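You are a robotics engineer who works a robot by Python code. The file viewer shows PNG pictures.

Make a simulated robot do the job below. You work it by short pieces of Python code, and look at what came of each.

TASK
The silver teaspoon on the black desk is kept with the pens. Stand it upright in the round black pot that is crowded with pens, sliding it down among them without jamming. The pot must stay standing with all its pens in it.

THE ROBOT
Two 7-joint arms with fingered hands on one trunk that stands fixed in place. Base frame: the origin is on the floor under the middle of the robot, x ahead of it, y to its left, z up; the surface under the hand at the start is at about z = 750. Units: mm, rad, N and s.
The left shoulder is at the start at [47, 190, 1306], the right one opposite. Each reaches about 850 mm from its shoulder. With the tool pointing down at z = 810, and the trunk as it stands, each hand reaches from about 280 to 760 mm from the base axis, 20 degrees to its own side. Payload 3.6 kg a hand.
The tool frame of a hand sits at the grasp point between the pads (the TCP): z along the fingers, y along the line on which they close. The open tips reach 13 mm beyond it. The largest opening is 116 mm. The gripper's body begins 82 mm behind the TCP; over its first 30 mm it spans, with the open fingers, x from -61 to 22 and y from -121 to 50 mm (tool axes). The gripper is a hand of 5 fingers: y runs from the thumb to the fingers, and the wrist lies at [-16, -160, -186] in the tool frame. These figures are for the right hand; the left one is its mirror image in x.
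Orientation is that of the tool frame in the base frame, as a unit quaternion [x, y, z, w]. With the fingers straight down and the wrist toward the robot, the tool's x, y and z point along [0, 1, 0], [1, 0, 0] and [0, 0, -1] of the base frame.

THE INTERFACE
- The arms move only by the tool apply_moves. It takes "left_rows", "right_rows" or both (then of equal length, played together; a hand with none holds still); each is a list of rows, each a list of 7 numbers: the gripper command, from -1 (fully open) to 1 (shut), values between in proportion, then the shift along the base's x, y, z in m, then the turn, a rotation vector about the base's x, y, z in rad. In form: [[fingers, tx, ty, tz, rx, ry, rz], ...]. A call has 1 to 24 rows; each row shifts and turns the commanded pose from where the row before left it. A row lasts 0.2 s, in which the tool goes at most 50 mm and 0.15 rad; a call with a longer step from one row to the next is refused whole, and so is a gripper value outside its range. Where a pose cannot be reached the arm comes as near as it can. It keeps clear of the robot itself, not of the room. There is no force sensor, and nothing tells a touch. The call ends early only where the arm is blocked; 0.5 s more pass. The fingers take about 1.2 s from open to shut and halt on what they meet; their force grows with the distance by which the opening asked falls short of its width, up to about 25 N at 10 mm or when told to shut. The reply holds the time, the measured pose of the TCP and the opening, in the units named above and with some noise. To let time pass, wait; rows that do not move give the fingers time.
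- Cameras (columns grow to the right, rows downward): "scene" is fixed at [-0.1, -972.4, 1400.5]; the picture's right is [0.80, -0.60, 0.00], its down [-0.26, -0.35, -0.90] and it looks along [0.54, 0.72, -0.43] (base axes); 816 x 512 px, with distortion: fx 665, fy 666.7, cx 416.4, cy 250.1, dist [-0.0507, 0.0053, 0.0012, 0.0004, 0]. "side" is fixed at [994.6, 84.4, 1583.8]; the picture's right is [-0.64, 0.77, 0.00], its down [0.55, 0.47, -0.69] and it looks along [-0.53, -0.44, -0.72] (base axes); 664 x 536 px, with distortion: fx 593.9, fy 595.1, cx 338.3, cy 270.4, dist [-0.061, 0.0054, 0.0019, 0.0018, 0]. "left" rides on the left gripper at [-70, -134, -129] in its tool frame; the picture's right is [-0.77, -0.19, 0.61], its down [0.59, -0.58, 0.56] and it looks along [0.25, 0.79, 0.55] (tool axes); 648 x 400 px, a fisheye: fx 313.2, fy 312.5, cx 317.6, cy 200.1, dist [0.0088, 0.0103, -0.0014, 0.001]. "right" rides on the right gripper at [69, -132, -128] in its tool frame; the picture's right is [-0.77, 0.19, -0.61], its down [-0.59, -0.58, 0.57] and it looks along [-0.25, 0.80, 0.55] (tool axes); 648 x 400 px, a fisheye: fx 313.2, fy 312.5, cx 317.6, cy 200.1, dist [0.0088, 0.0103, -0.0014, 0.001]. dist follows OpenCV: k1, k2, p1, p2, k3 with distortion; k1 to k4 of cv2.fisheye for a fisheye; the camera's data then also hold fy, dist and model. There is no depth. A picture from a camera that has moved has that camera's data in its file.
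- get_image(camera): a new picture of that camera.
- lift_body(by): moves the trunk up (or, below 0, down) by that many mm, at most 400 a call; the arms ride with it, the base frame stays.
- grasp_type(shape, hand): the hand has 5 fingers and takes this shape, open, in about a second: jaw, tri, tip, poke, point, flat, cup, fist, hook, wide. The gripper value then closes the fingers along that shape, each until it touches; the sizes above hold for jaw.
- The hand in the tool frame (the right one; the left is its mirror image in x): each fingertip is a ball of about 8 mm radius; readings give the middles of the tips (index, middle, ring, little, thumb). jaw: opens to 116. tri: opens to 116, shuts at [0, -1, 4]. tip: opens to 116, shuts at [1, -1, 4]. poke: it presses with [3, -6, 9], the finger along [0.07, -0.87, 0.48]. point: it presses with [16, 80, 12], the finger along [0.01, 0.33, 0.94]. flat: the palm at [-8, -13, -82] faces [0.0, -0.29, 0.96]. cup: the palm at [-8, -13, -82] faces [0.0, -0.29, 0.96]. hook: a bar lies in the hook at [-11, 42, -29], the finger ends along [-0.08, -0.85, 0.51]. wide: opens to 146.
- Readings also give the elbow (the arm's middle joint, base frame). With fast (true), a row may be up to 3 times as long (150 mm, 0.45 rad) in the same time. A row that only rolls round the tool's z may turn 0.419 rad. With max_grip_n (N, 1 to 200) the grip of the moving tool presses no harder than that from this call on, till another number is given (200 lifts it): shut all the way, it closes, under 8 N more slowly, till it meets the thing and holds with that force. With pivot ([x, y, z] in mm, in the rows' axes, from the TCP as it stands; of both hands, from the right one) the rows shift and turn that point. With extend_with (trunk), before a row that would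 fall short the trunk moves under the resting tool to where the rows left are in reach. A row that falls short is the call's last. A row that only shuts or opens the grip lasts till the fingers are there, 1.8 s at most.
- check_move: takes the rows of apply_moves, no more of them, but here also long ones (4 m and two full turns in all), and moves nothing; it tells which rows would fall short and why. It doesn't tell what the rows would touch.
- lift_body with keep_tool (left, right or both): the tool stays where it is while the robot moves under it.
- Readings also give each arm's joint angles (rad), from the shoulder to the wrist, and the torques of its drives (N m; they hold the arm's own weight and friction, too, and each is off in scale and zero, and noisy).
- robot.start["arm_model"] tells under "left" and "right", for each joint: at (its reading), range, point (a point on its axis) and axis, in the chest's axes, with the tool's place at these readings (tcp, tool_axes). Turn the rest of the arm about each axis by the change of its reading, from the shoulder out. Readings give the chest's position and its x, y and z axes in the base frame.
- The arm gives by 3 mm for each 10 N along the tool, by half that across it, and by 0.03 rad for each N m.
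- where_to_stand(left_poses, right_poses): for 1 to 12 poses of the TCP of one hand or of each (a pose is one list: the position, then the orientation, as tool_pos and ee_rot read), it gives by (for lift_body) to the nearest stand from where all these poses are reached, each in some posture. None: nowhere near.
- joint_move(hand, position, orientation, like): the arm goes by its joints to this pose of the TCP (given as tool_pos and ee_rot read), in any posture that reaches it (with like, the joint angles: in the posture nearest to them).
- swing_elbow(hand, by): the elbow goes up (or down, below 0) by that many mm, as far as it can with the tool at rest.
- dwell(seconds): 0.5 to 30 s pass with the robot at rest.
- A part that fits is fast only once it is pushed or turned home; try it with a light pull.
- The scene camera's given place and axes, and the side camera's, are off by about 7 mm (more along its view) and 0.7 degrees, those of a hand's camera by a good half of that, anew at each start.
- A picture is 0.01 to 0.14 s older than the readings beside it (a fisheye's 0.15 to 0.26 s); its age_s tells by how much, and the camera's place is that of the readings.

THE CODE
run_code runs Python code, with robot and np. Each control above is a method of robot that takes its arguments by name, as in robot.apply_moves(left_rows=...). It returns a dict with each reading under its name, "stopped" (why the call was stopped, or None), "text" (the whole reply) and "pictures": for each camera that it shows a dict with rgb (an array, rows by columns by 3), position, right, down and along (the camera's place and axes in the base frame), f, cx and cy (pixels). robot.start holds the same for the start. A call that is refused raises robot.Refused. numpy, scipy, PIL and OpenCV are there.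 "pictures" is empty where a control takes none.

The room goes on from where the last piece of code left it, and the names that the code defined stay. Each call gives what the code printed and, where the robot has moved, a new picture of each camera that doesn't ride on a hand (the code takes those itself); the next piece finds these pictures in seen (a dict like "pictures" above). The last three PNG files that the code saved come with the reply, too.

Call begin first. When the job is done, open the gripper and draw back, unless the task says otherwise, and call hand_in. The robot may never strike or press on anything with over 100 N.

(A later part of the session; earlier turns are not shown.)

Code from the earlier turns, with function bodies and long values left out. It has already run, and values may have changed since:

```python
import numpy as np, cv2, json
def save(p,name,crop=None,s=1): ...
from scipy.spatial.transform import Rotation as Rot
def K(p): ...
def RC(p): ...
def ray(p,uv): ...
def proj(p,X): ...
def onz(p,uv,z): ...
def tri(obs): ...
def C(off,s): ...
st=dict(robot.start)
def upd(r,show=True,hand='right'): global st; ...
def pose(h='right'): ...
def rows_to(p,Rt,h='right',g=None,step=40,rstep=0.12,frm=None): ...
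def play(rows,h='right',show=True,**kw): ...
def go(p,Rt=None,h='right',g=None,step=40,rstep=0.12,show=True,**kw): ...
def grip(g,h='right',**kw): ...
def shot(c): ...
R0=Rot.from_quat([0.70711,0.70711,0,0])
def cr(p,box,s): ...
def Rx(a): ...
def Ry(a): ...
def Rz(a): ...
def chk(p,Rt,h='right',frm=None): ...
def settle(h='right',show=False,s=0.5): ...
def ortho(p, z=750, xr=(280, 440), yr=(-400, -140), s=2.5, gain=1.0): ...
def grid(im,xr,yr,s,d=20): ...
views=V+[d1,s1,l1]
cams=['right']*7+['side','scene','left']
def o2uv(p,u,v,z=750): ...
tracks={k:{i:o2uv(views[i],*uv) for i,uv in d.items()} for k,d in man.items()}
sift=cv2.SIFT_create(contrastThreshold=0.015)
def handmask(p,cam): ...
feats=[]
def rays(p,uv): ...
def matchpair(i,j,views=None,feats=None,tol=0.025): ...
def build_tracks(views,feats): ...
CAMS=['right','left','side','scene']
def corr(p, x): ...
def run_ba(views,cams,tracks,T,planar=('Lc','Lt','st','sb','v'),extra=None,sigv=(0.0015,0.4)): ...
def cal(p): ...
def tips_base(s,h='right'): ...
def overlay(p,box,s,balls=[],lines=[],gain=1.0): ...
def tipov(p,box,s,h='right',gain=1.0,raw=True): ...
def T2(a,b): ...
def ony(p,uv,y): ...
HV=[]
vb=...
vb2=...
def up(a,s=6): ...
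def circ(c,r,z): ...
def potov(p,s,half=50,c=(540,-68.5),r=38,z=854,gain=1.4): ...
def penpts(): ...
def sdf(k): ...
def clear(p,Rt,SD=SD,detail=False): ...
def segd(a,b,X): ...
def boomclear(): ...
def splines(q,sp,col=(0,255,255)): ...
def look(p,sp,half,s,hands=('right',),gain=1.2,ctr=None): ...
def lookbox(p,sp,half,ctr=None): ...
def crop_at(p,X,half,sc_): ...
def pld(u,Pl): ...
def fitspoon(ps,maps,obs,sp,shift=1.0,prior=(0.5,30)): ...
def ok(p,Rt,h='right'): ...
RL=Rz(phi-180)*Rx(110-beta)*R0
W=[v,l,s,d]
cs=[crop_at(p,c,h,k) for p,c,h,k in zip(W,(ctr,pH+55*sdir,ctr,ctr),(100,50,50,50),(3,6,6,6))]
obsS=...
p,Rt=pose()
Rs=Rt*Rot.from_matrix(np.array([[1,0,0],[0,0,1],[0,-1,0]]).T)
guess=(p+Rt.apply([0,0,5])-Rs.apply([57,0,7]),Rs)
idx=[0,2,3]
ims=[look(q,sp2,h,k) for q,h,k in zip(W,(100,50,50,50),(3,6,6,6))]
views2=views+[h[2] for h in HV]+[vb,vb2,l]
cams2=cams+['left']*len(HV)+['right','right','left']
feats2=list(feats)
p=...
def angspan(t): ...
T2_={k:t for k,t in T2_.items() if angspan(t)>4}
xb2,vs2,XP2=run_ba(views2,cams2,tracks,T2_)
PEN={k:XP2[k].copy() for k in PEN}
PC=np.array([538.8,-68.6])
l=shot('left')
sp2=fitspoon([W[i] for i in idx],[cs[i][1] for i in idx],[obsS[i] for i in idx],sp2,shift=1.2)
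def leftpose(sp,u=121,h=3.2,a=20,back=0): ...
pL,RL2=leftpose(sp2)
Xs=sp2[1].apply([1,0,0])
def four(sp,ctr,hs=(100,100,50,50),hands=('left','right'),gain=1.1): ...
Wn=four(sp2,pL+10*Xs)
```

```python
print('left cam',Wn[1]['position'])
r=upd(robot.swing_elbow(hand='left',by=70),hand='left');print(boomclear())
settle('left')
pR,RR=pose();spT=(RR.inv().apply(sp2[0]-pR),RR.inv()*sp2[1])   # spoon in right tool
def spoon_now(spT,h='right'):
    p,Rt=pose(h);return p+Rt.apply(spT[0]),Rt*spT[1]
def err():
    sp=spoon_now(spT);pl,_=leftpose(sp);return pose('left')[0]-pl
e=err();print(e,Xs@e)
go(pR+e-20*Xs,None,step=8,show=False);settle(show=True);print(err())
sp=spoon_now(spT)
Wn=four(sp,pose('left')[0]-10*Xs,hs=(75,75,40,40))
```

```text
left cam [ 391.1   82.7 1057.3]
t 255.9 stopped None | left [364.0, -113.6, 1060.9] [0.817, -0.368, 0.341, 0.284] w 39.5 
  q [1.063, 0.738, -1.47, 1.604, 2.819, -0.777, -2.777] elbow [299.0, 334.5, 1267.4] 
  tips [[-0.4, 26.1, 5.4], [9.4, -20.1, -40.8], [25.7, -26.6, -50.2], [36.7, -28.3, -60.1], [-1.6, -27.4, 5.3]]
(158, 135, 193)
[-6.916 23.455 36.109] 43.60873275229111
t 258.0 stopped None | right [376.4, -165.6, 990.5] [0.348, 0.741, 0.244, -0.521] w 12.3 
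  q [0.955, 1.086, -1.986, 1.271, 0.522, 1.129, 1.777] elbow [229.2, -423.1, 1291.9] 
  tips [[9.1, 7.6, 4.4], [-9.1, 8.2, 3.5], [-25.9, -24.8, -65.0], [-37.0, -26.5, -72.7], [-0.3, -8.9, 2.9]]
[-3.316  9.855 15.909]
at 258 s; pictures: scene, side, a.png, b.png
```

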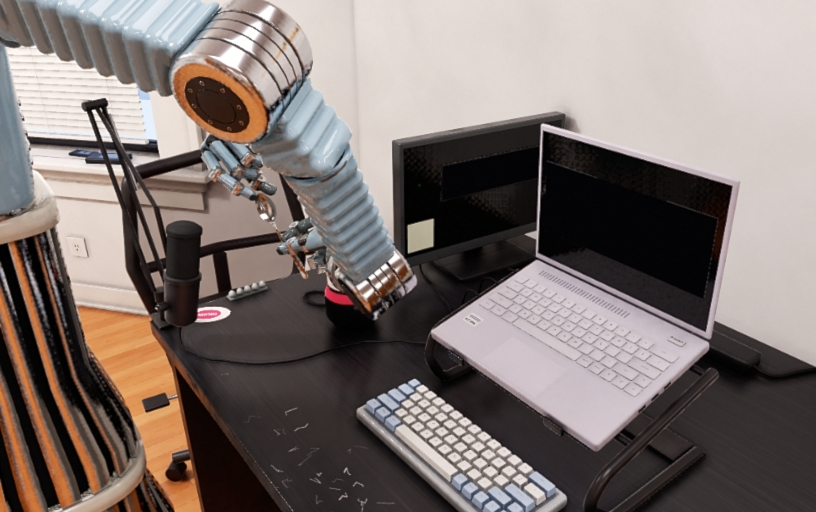

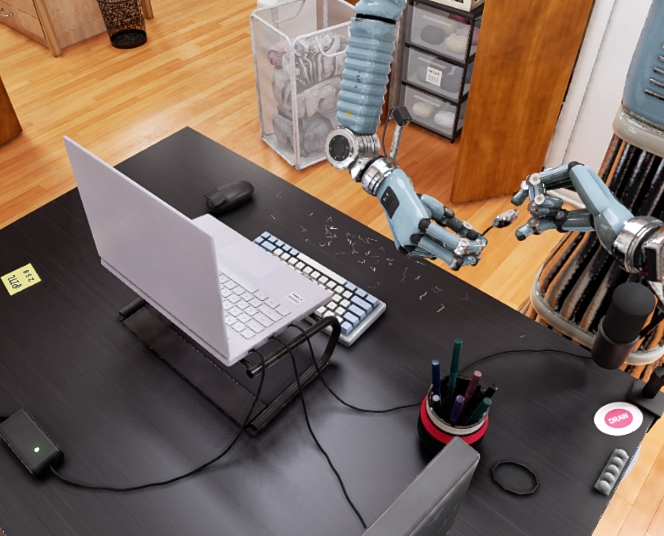

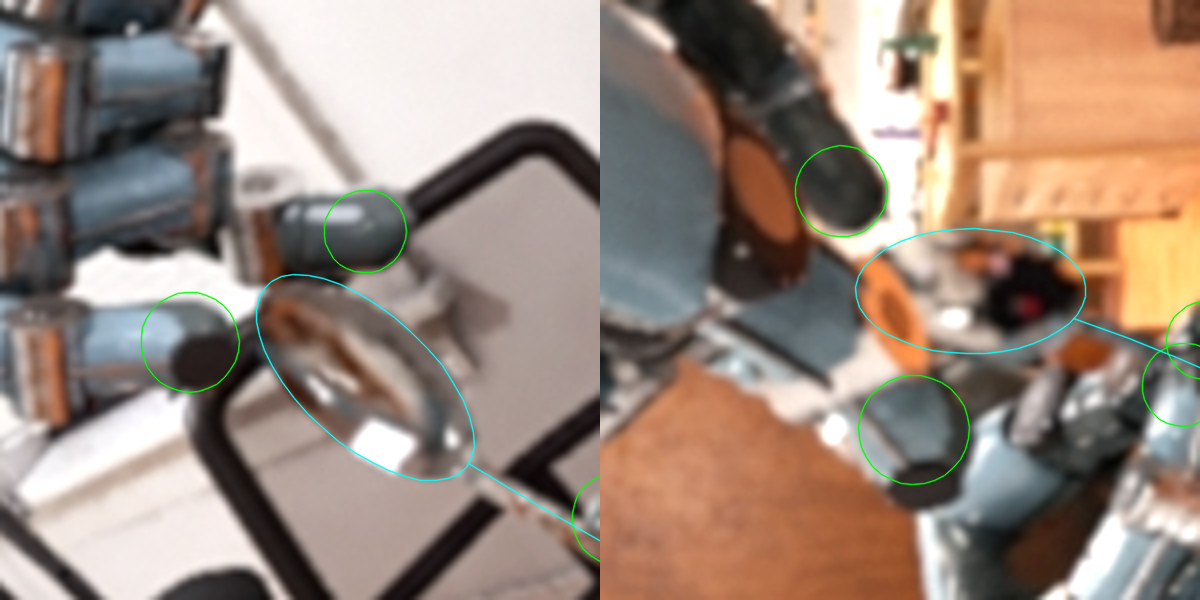

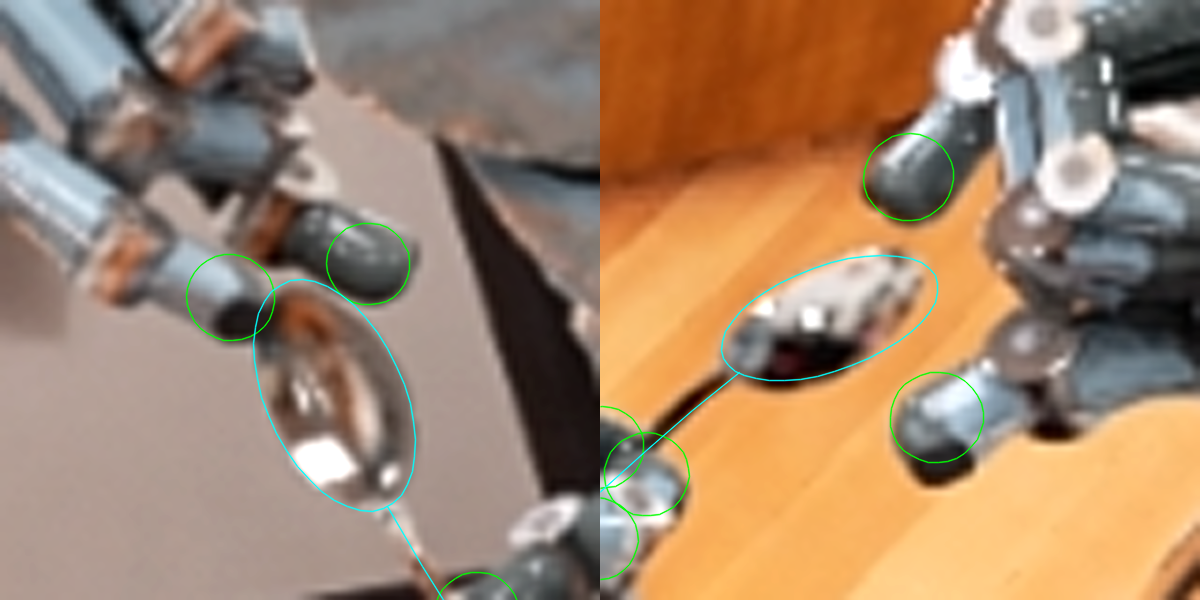

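```python
def err(u=123.5,h=4.0):
    sp=spoon_now(spT);pl,_=leftpose(sp,u=u,h=h);return pose('left')[0]-pl
go(pose()[0]+err(),None,step=4,show=False);settle(show=True);print(err())
if np.linalg.norm(err())>1.2: go(pose()[0]+err(),None,step=4,show=False);settle();print(err())
play([[g,0,0,0,0,0,0] for g in np.linspace(0.4,0.75,7)],'left',show=False,max_grip_n=8);settle('left',True)
sp=spoon_now(spT)
print('left tips in spoon frame',sp[1].inv().apply(tips_base(st,'left')[[0,4]]-sp[0]))
Wn=four(sp,pose('left')[0]-10*Xs,hs=(75,75,40,40))
```

```text
t 259.7 stopped None | right [374.3, -157.2, 1003.7] [0.348, 0.741, 0.244, -0.521] w 12.3 
  q [0.983, 1.124, -1.983, 1.36, 0.52, 1.079, 1.773] elbow [227.9, -433.3, 1301.8] 
  tips [[9.1, 7.6, 4.4], [-9.1, 8.2, 3.5], [-25.9, -24.8, -65.0], [-37.0, -26.5, -72.7], [-0.3, -8.9, 2.9]]
[-0.189  0.674  0.459]
t 263.5 stopped None | left [363.9, -113.6, 1061.1] [0.817, -0.369, 0.341, 0.283] w 14.9 
  q [1.063, 0.738, -1.468, 1.604, 2.815, -0.778, -2.773] elbow [299.9, 333.1, 1271.2] 
  tips [[-0.6, 15.8, 5.5], [9.4, -21.0, -40.6], [25.4, -27.1, -50.7], [36.7, -28.3, -60.1], [-1.0, -16.2, 4.1]]
left tips in spoon frame [[123.685  -0.372  19.672]
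 [124.97    0.435 -12.325]]
at 264 s; pictures: scene, side, a.png, b.png
```

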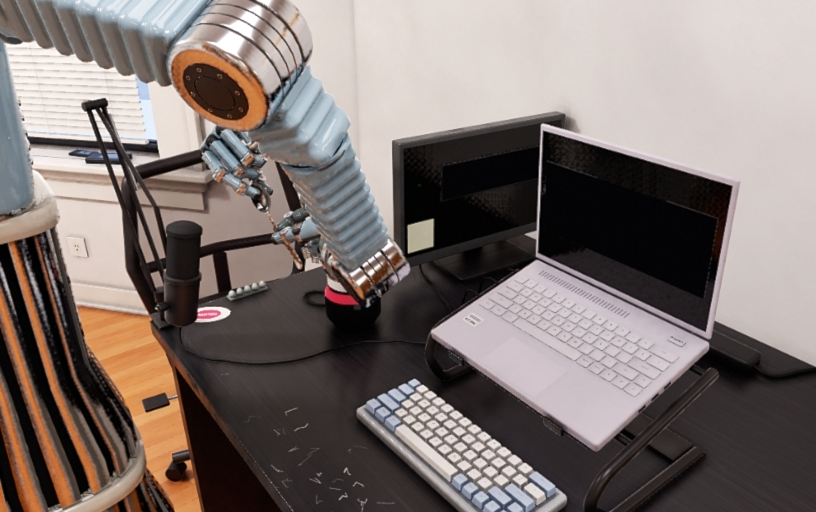

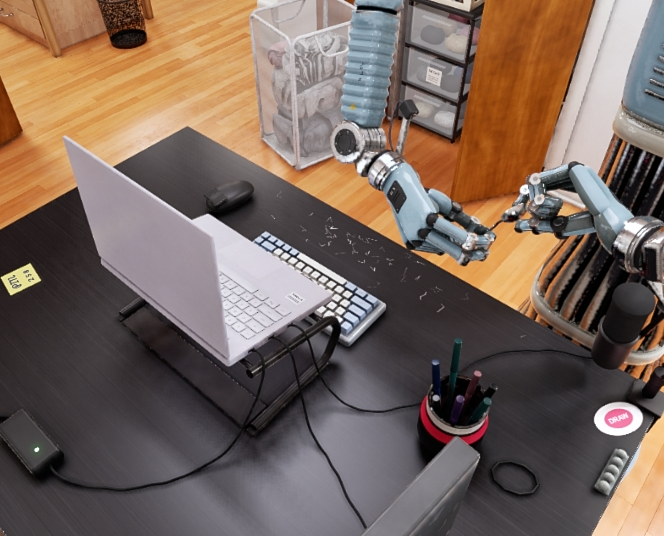

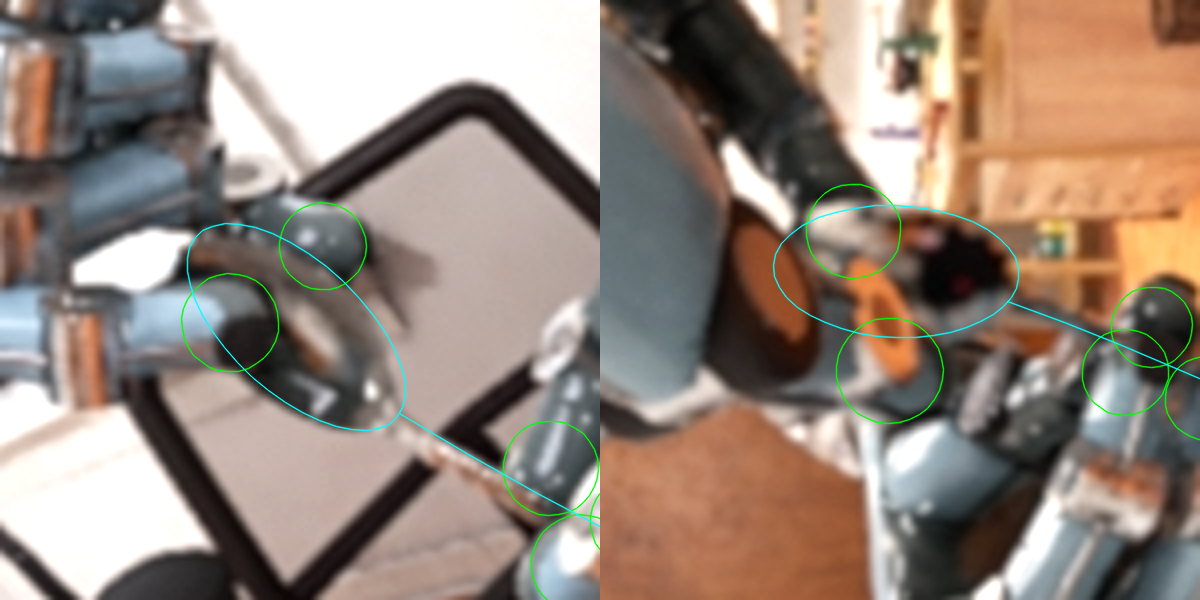

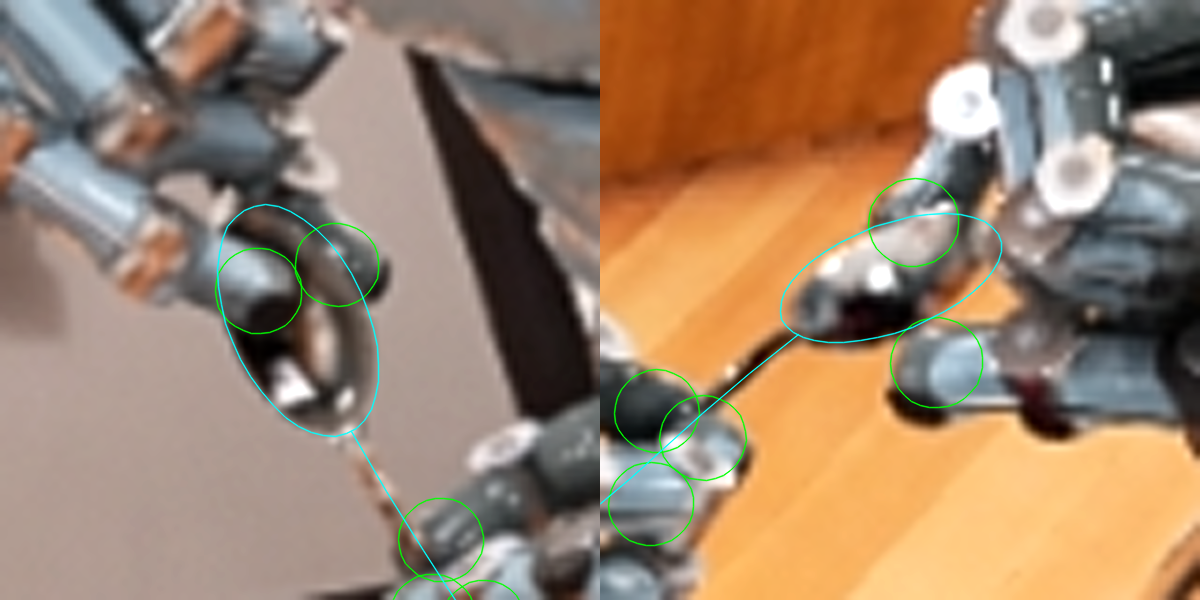

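```python
play([[g,0,0,0,0,0,0] for g in np.linspace(0.78,1.0,12)],'left',show=False,max_grip_n=8);settle('left',True,1.0)
print(st['right_width'],st['right_fingertips'])
sp=spoon_now(spT)
print('left tips in spoon frame',sp[1].inv().apply(tips_base(st,'left')[[0,4]]-sp[0]))
Wn=four(sp,pose('left')[0]-25*Xs,hs=(100,100,50,50))
```

```text
t 269.0 stopped None | left [363.9, -113.5, 1061.1] [0.817, -0.369, 0.341, 0.283] w 0.8 
  q [1.063, 0.738, -1.468, 1.604, 2.815, -0.778, -2.773] elbow [299.9, 333.1, 1271.2] 
  tips [[-2.1, 6.2, 3.5], [9.1, -15.9, -49.7], [26.2, -25.0, -65.3], [37.9, -27.3, -71.9], [-0.5, -10.3, 4.0]]
12.5 [[9.1, 7.6, 4.4], [-9.3, 7.0, 3.2], [-25.9, -24.8, -65.0], [-37.0, -26.5, -72.7], [-0.3, -8.9, 2.9]]
left tips in spoon frame [[125.136   1.779  10.113]
 [125.29    0.059  -6.382]]
at 269 s; pictures: scene, side, a.png, b.png
```

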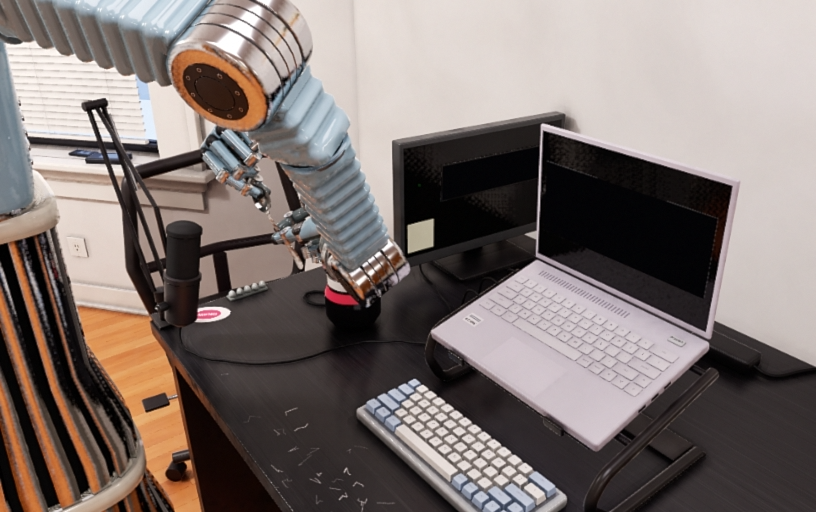

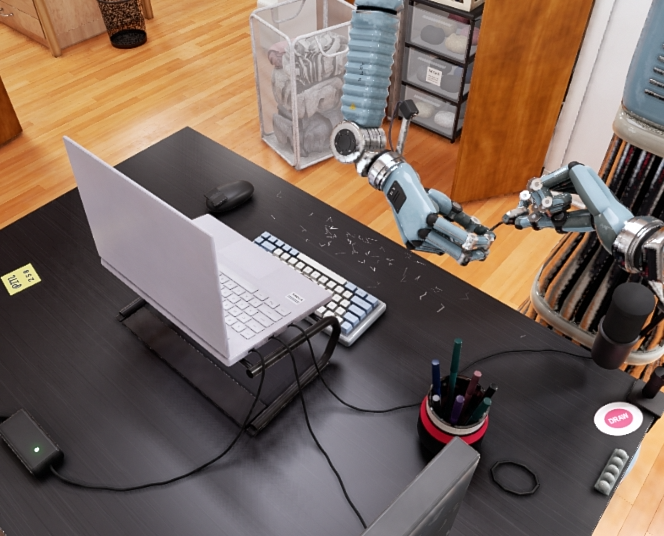

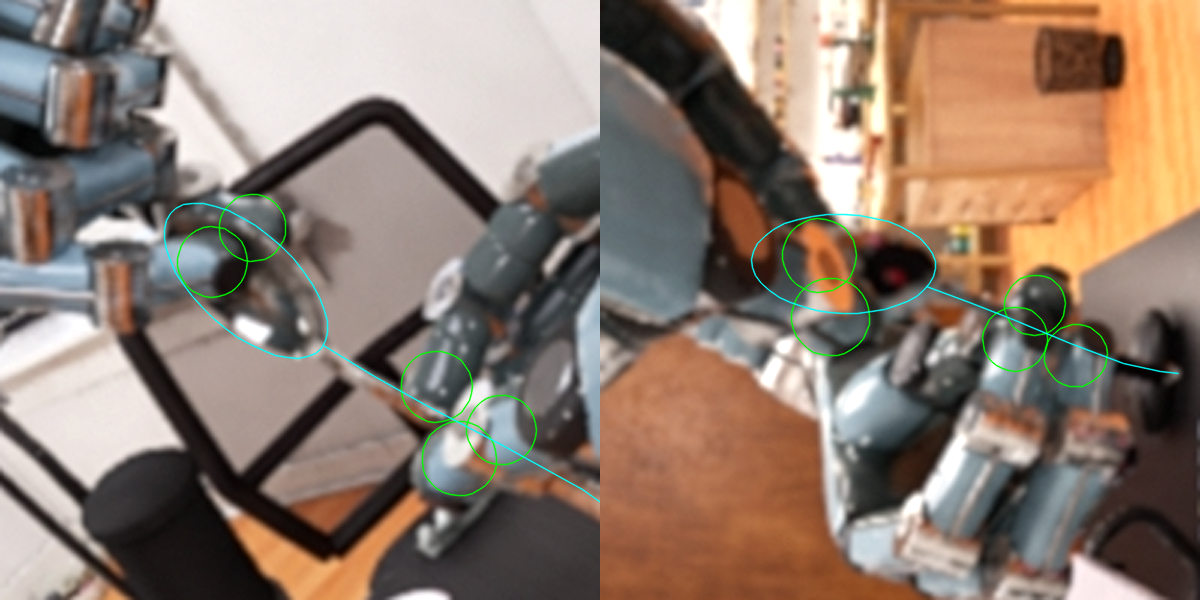

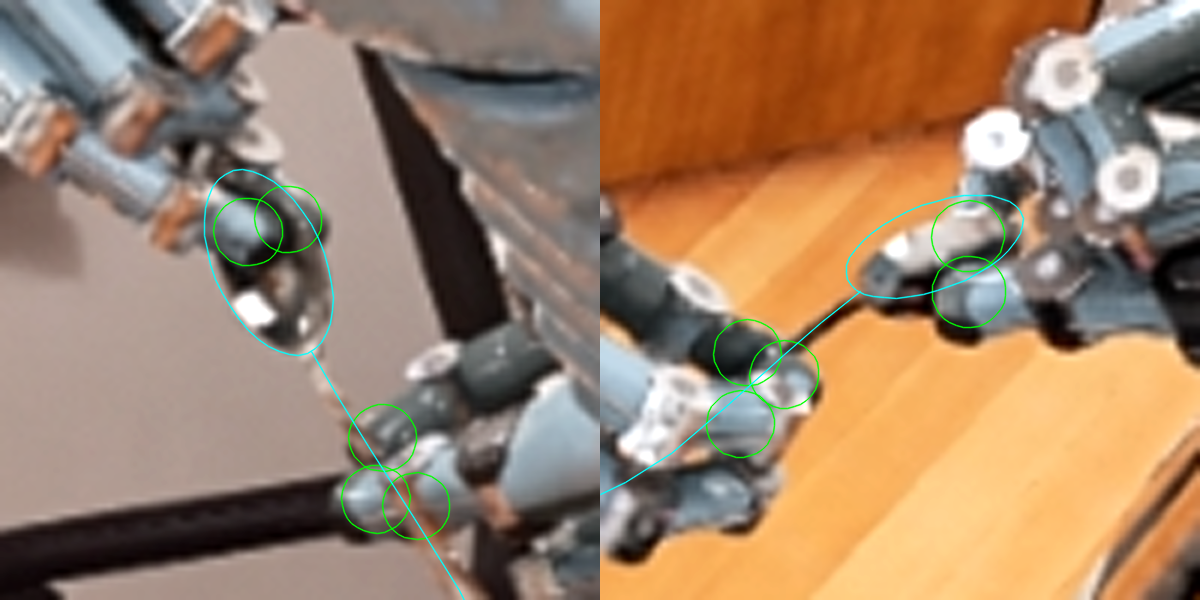

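```python
play([[g,0,0,0,0,0,0] for g in np.linspace(0.97,0.45,14)],show=False);settle('left',True,1.0)
print(st['right_width'],st['right_fingertips'])
Wn=four(sp,pose('left')[0]-50*Xs,hs=(120,120,60,60))
```

```text
t 275.2 stopped None | left [363.9, -113.6, 1061.0] [0.817, -0.369, 0.341, 0.283] w 9.5 
  q [1.063, 0.738, -1.468, 1.602, 2.815, -0.778, -2.773] elbow [299.9, 333.1, 1271.2] 
  tips [[-2.1, 6.2, 3.5], [10.1, -18.1, -52.9], [26.2, -25.0, -65.3], [37.9, -27.3, -71.9], [-1.9, -10.9, 3.4]]
30.8 [[10.3, 23.8, 4.2], [-9.2, 24.0, 5.1], [-26.1, -25.5, -51.2], [-36.9, -28.4, -60.0], [0.4, -23.8, 3.3]]
at 275 s; pictures: scene, side, a.png, b.png
```

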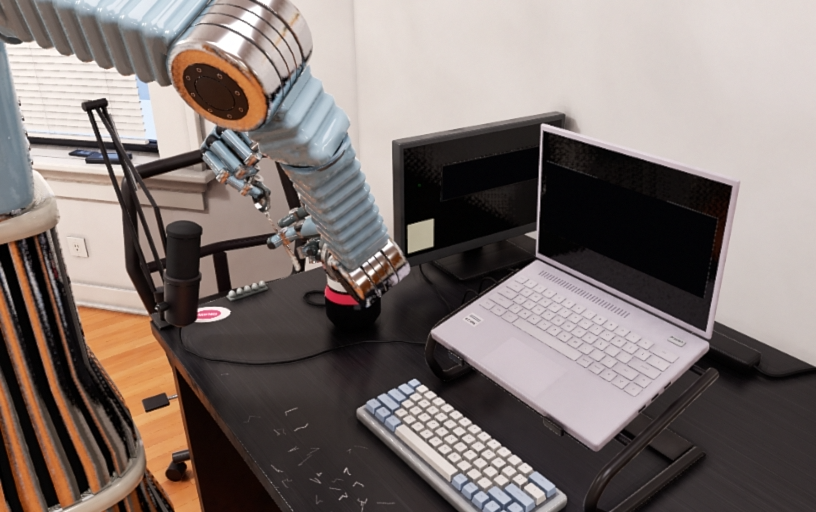

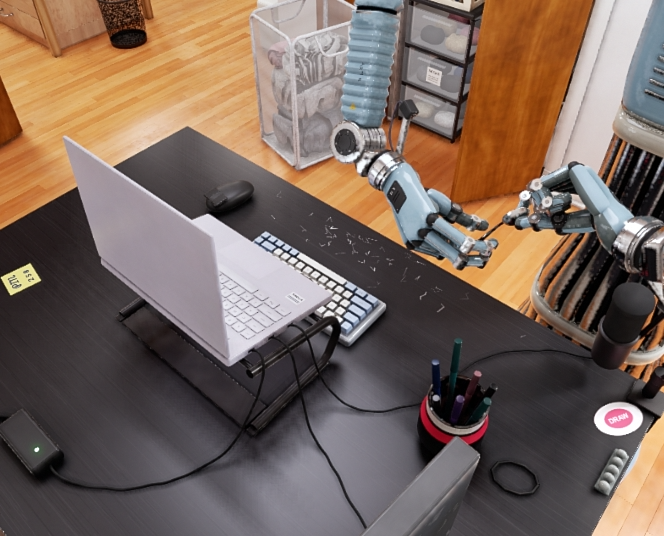

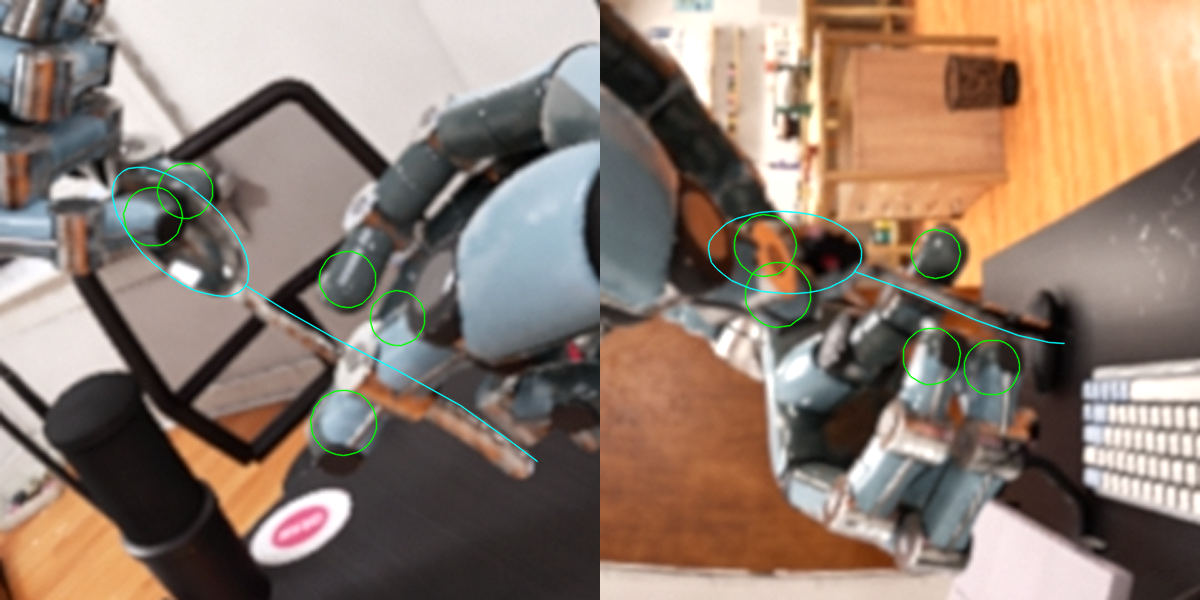

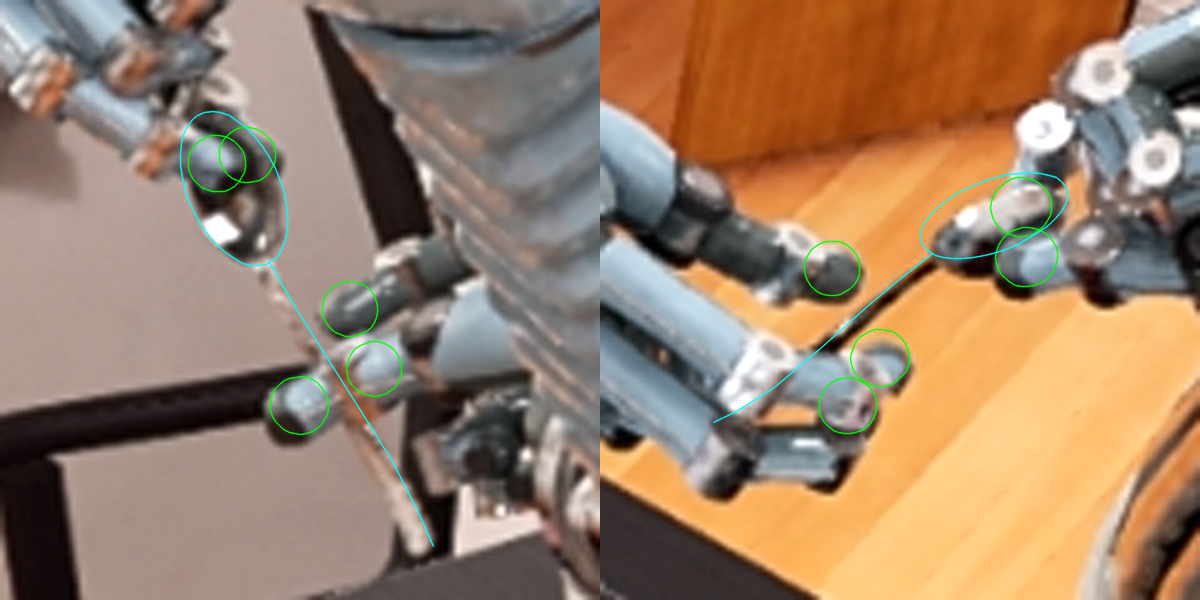

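```python
pR,RR=pose();zR=RR.apply([0,0,1])
print(ok(pR-45*zR,RR))
go(pR-45*zR,RR,step=10)
Rr2=Rz(30)*Rx(45)*R0
print(ok([370,-300,960],Rr2))
go([370,-300,960],Rr2,step=20,rstep=0.08)
print(ok([400,-130,1110],Rz(-110)*Rx(22)*R0,'left'),ok([450,-120,1100],Rz(-28)*Rx(20)*R0,'left'))
go([400,-130,1110],Rz(-110)*Rx(22)*R0,'left',step=15,rstep=0.06,show=False);settle('left',True);print(boomclear())
W=[shot('right'),shot('left'),shot('scene'),shot('side')]
ctr=pose('left')[0]-[0,0,55]
cs=[crop_at(q,ctr,h,300/h) for q,h in zip(W,(100,120,60,60))]
for i in range(2): save(np.hstack([cs[2*i][0],cs[2*i+1][0]]),'ab'[i]+'.png')
```

```text
OK
t 276.6 stopped None | right [402.8, -190.4, 1018.9] [0.348, 0.741, 0.244, -0.521] w 30.8 
  q [1.012, 1.115, -1.986, 1.21, 0.492, 1.201, 1.874] elbow [230.7, -430.9, 1306.9] 
  tips [[10.3, 23.8, 4.2], [-9.2, 24.0, 5.1], [-26.1, -25.5, -51.2], [-36.9, -28.4, -60.0], [0.4, -23.8, 3.3]]
OK
t 278.4 stopped None | right [367.7, -301.0, 958.6] [0.463, 0.799, 0.191, -0.332] w 30.8 
  q [0.857, 1.368, -1.927, 1.361, 0.51, 0.923, 1.456] elbow [164.1, -474.3, 1332.6] 
  tips [[10.3, 23.8, 4.2], [-9.2, 24.0, 5.1], [-26.1, -25.5, -51.2], [-36.9, -28.4, -60.0], [0.4, -23.8, 3.3]]
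OK OK
t 282.0 stopped None | left [399.9, -129.0, 1109.9] [0.966, -0.173, 0.187, 0.036] w 9.5 
  q [1.665, 0.733, -1.841, 1.878, 2.452, -0.188, -1.436] elbow [340.9, 281.1, 1437.9] 
  tips [[-2.1, 6.2, 3.5], [10.1, -18.1, -52.9], [26.2, -25.0, -65.3], [38.1, -27.4, -71.7], [-1.9, -10.9, 3.4]]
(268, 266, 265)
at 282 s; pictures: scene, side, a.png, b.png
```

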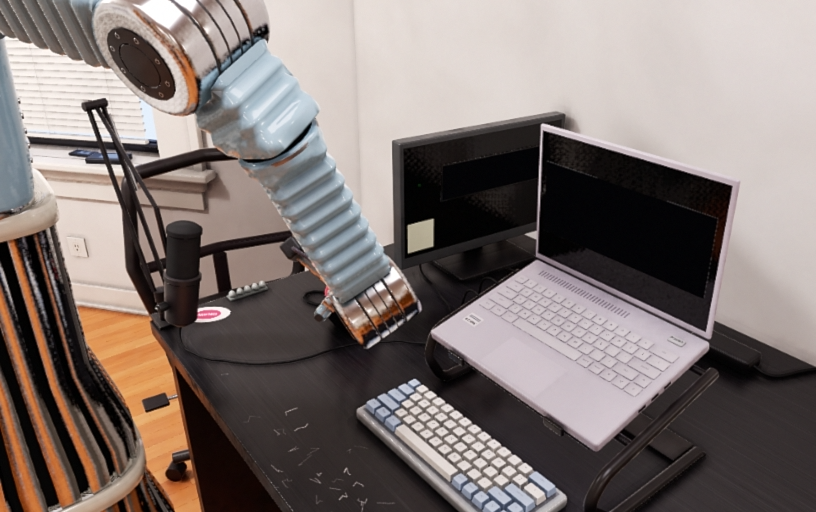

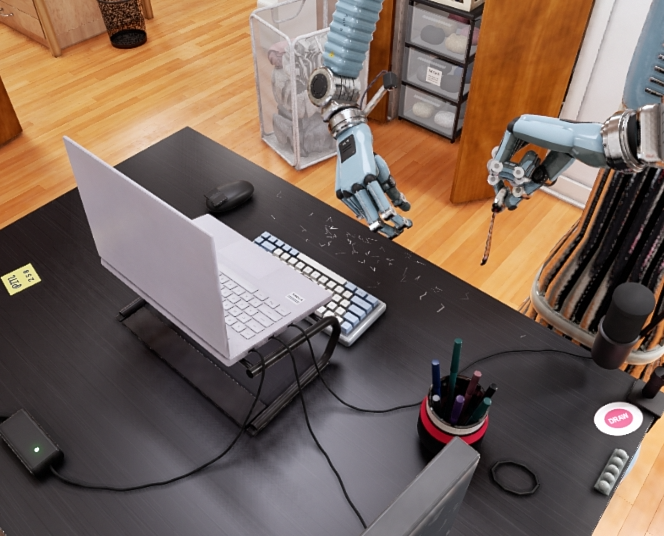

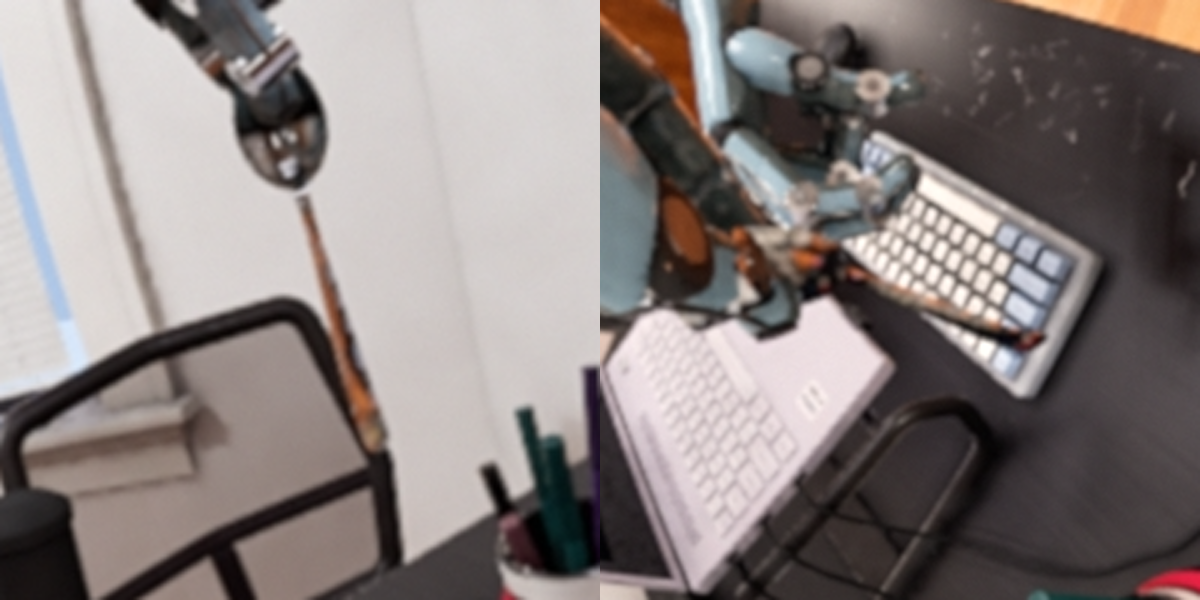

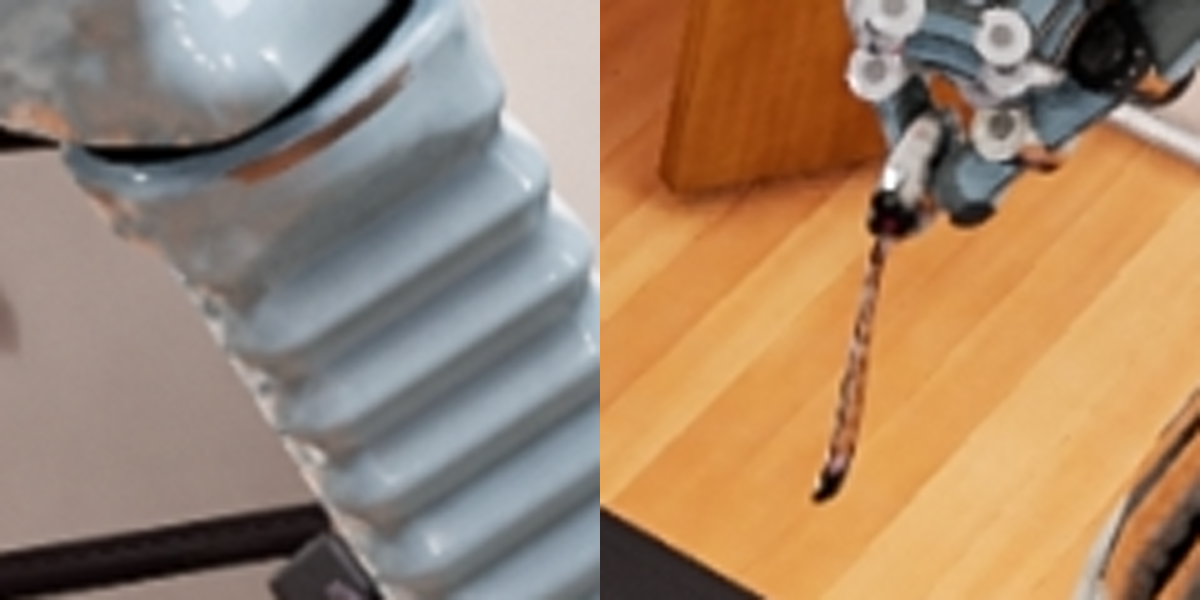

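```python
Rr3=Rz(42)*Ry(-18)*R0
print(ok([425,-225,850],Rr3))
go([390,-270,920],Rr3,rstep=0.1,show=False)
upd(robot.swing_elbow(hand='right',by=-150))
go([425,-225,845],Rr3,step=25,show=False);settle(show=True)
RI=Rz(-28)*Rx(20)*R0
go([539,-69,1100],RI,'left',step=15,rstep=0.06,show=False);settle('left',True);print(boomclear())
W=[shot('right'),shot('left'),shot('scene'),shot('side')]
save(W[0],'a.png',s=2);save(W[1],'b.png',s=2)
```

```text
OK
t 286.6 stopped None | right [391.3, -268.9, 919.3] [0.399, 0.904, 0.141, 0.063] w 30.8 
  q [-0.248, 0.84, -0.148, 1.634, -1.058, 0.621, 1.609] elbow [-22.1, -420.1, 1154.5] 
  tips [[10.3, 23.8, 4.2], [-9.2, 24.0, 5.1], [-26.1, -25.5, -51.2], [-36.9, -28.4, -60.0], [0.4, -23.8, 3.3]]
t 288.4 stopped None | right [423.6, -224.0, 845.9] [0.402, 0.902, 0.145, 0.065] w 30.8 
  q [-0.08, 0.63, -0.25, 1.354, -1.075, 0.621, 1.431] elbow [21.7, -370.3, 1112.0] 
  tips [[10.3, 23.8, 4.2], [-9.2, 24.0, 5.1], [-26.1, -25.5, -51.2], [-36.9, -28.4, -60.0], [0.4, -23.8, 3.3]]
t 295.0 stopped None | left [541.3, -67.7, 1100.5] [0.843, 0.509, 0.149, -0.091] w 0.1 
  q [1.14, 0.463, -1.171, 1.826, 0.353, -1.442, 0.881] elbow [328.8, 250.4, 1265.1] 
  tips [[-2.5, 5.4, 3.6], [8.0, -18.7, -52.6], [24.4, -26.8, -60.0], [37.8, -28.0, -68.1], [-1.6, -12.0, 3.9]]
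(144, 150, 303)
at 295 s; pictures: scene, side, a.png, b.png
```

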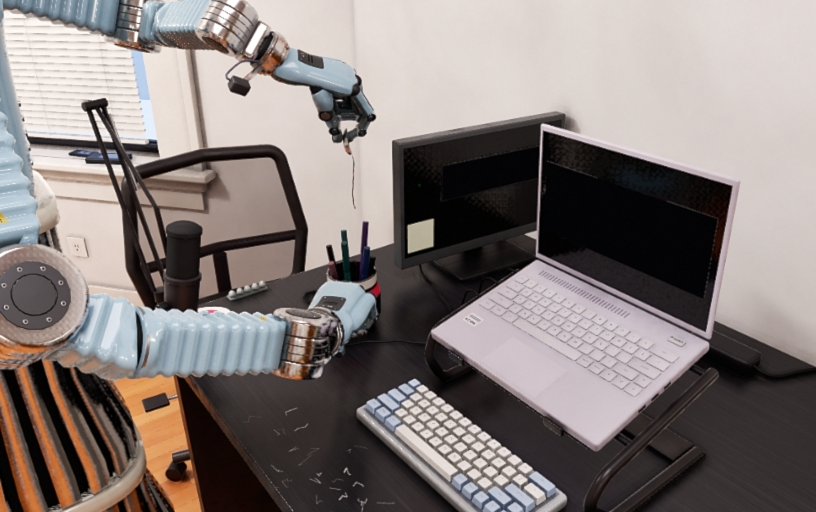

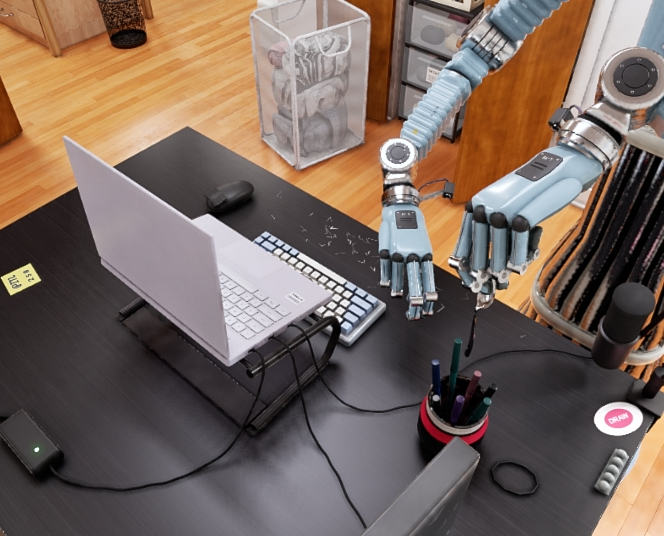

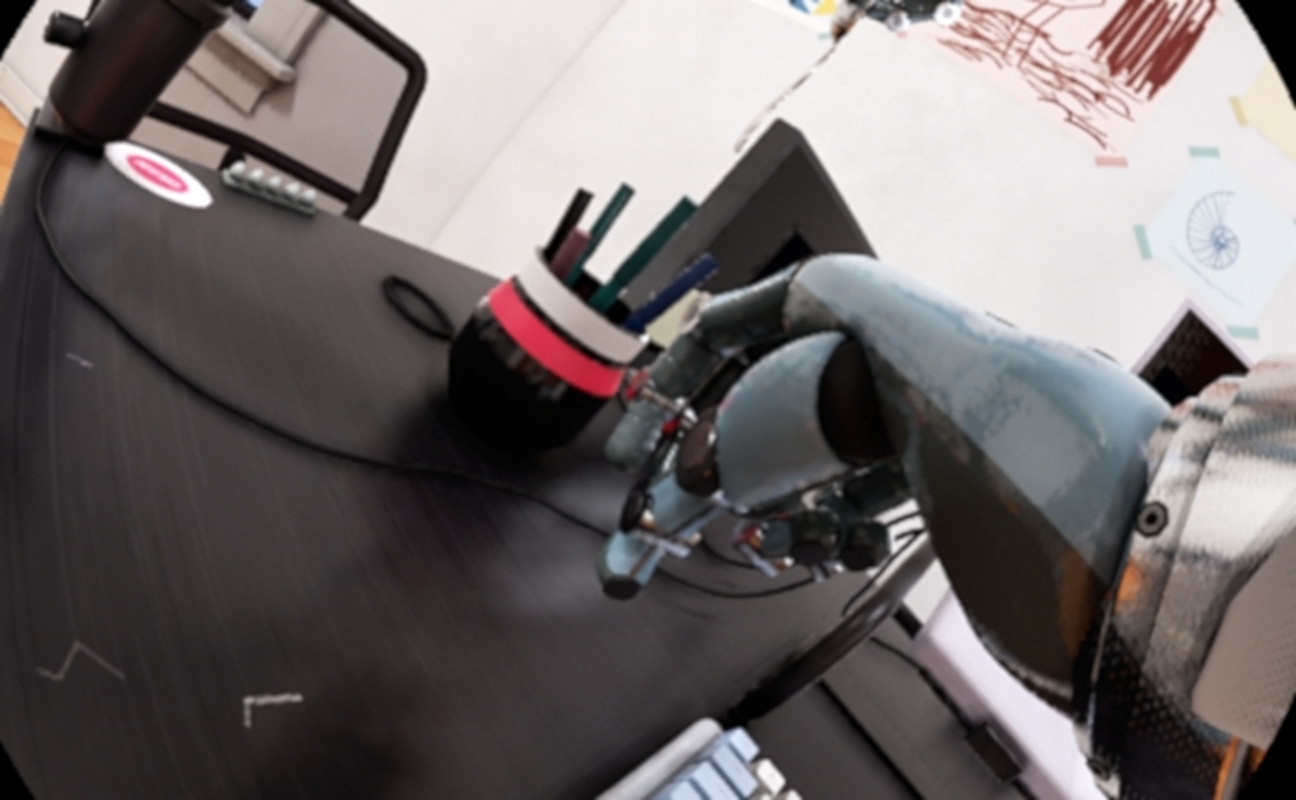

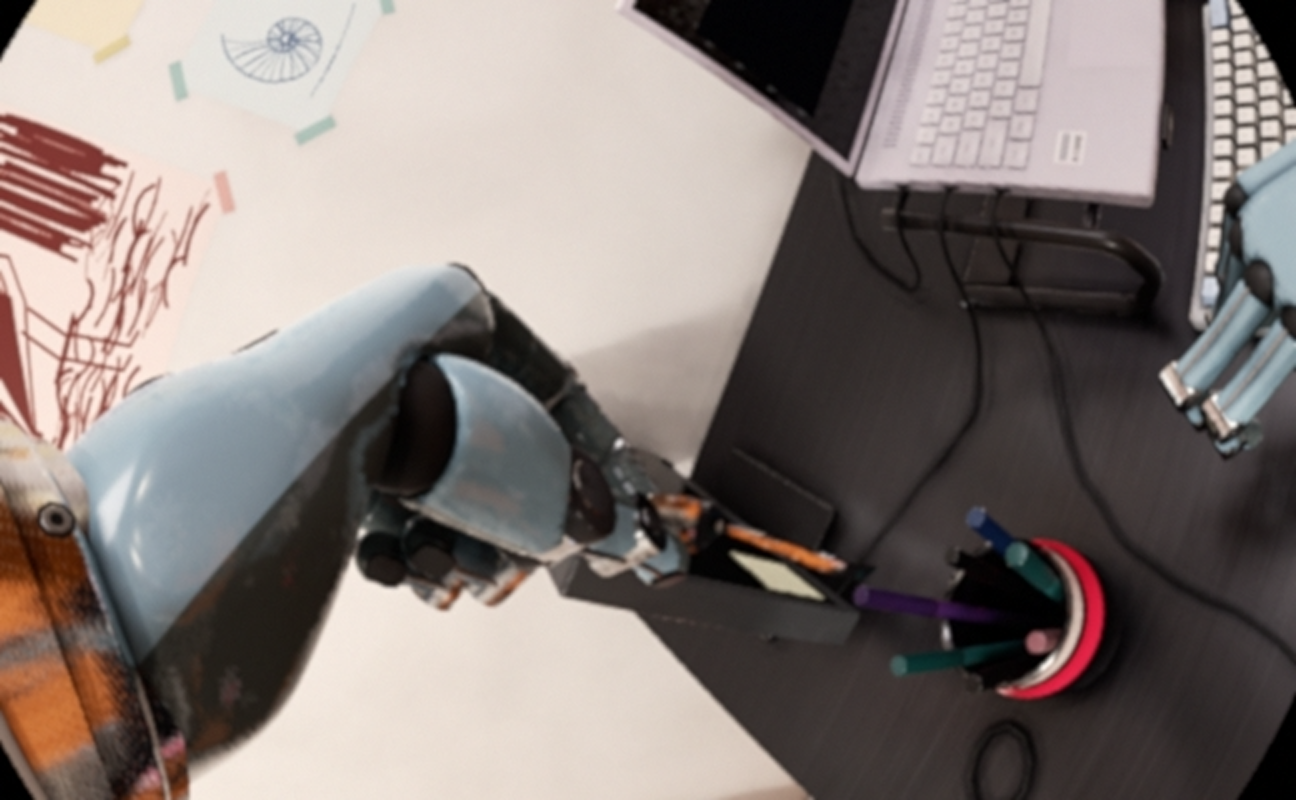

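```python
ctr=pose('left')[0]-[0,0,65]
cs=[crop_at(q,ctr,h,300/h) for q,h in zip(W,(60,100,50,50))]
for i in range(2): save(np.hstack([cs[2*i][0],cs[2*i+1][0]]),'ab'[i]+'.png')
```

```text
at 295 s; pictures: a.png, b.png
```

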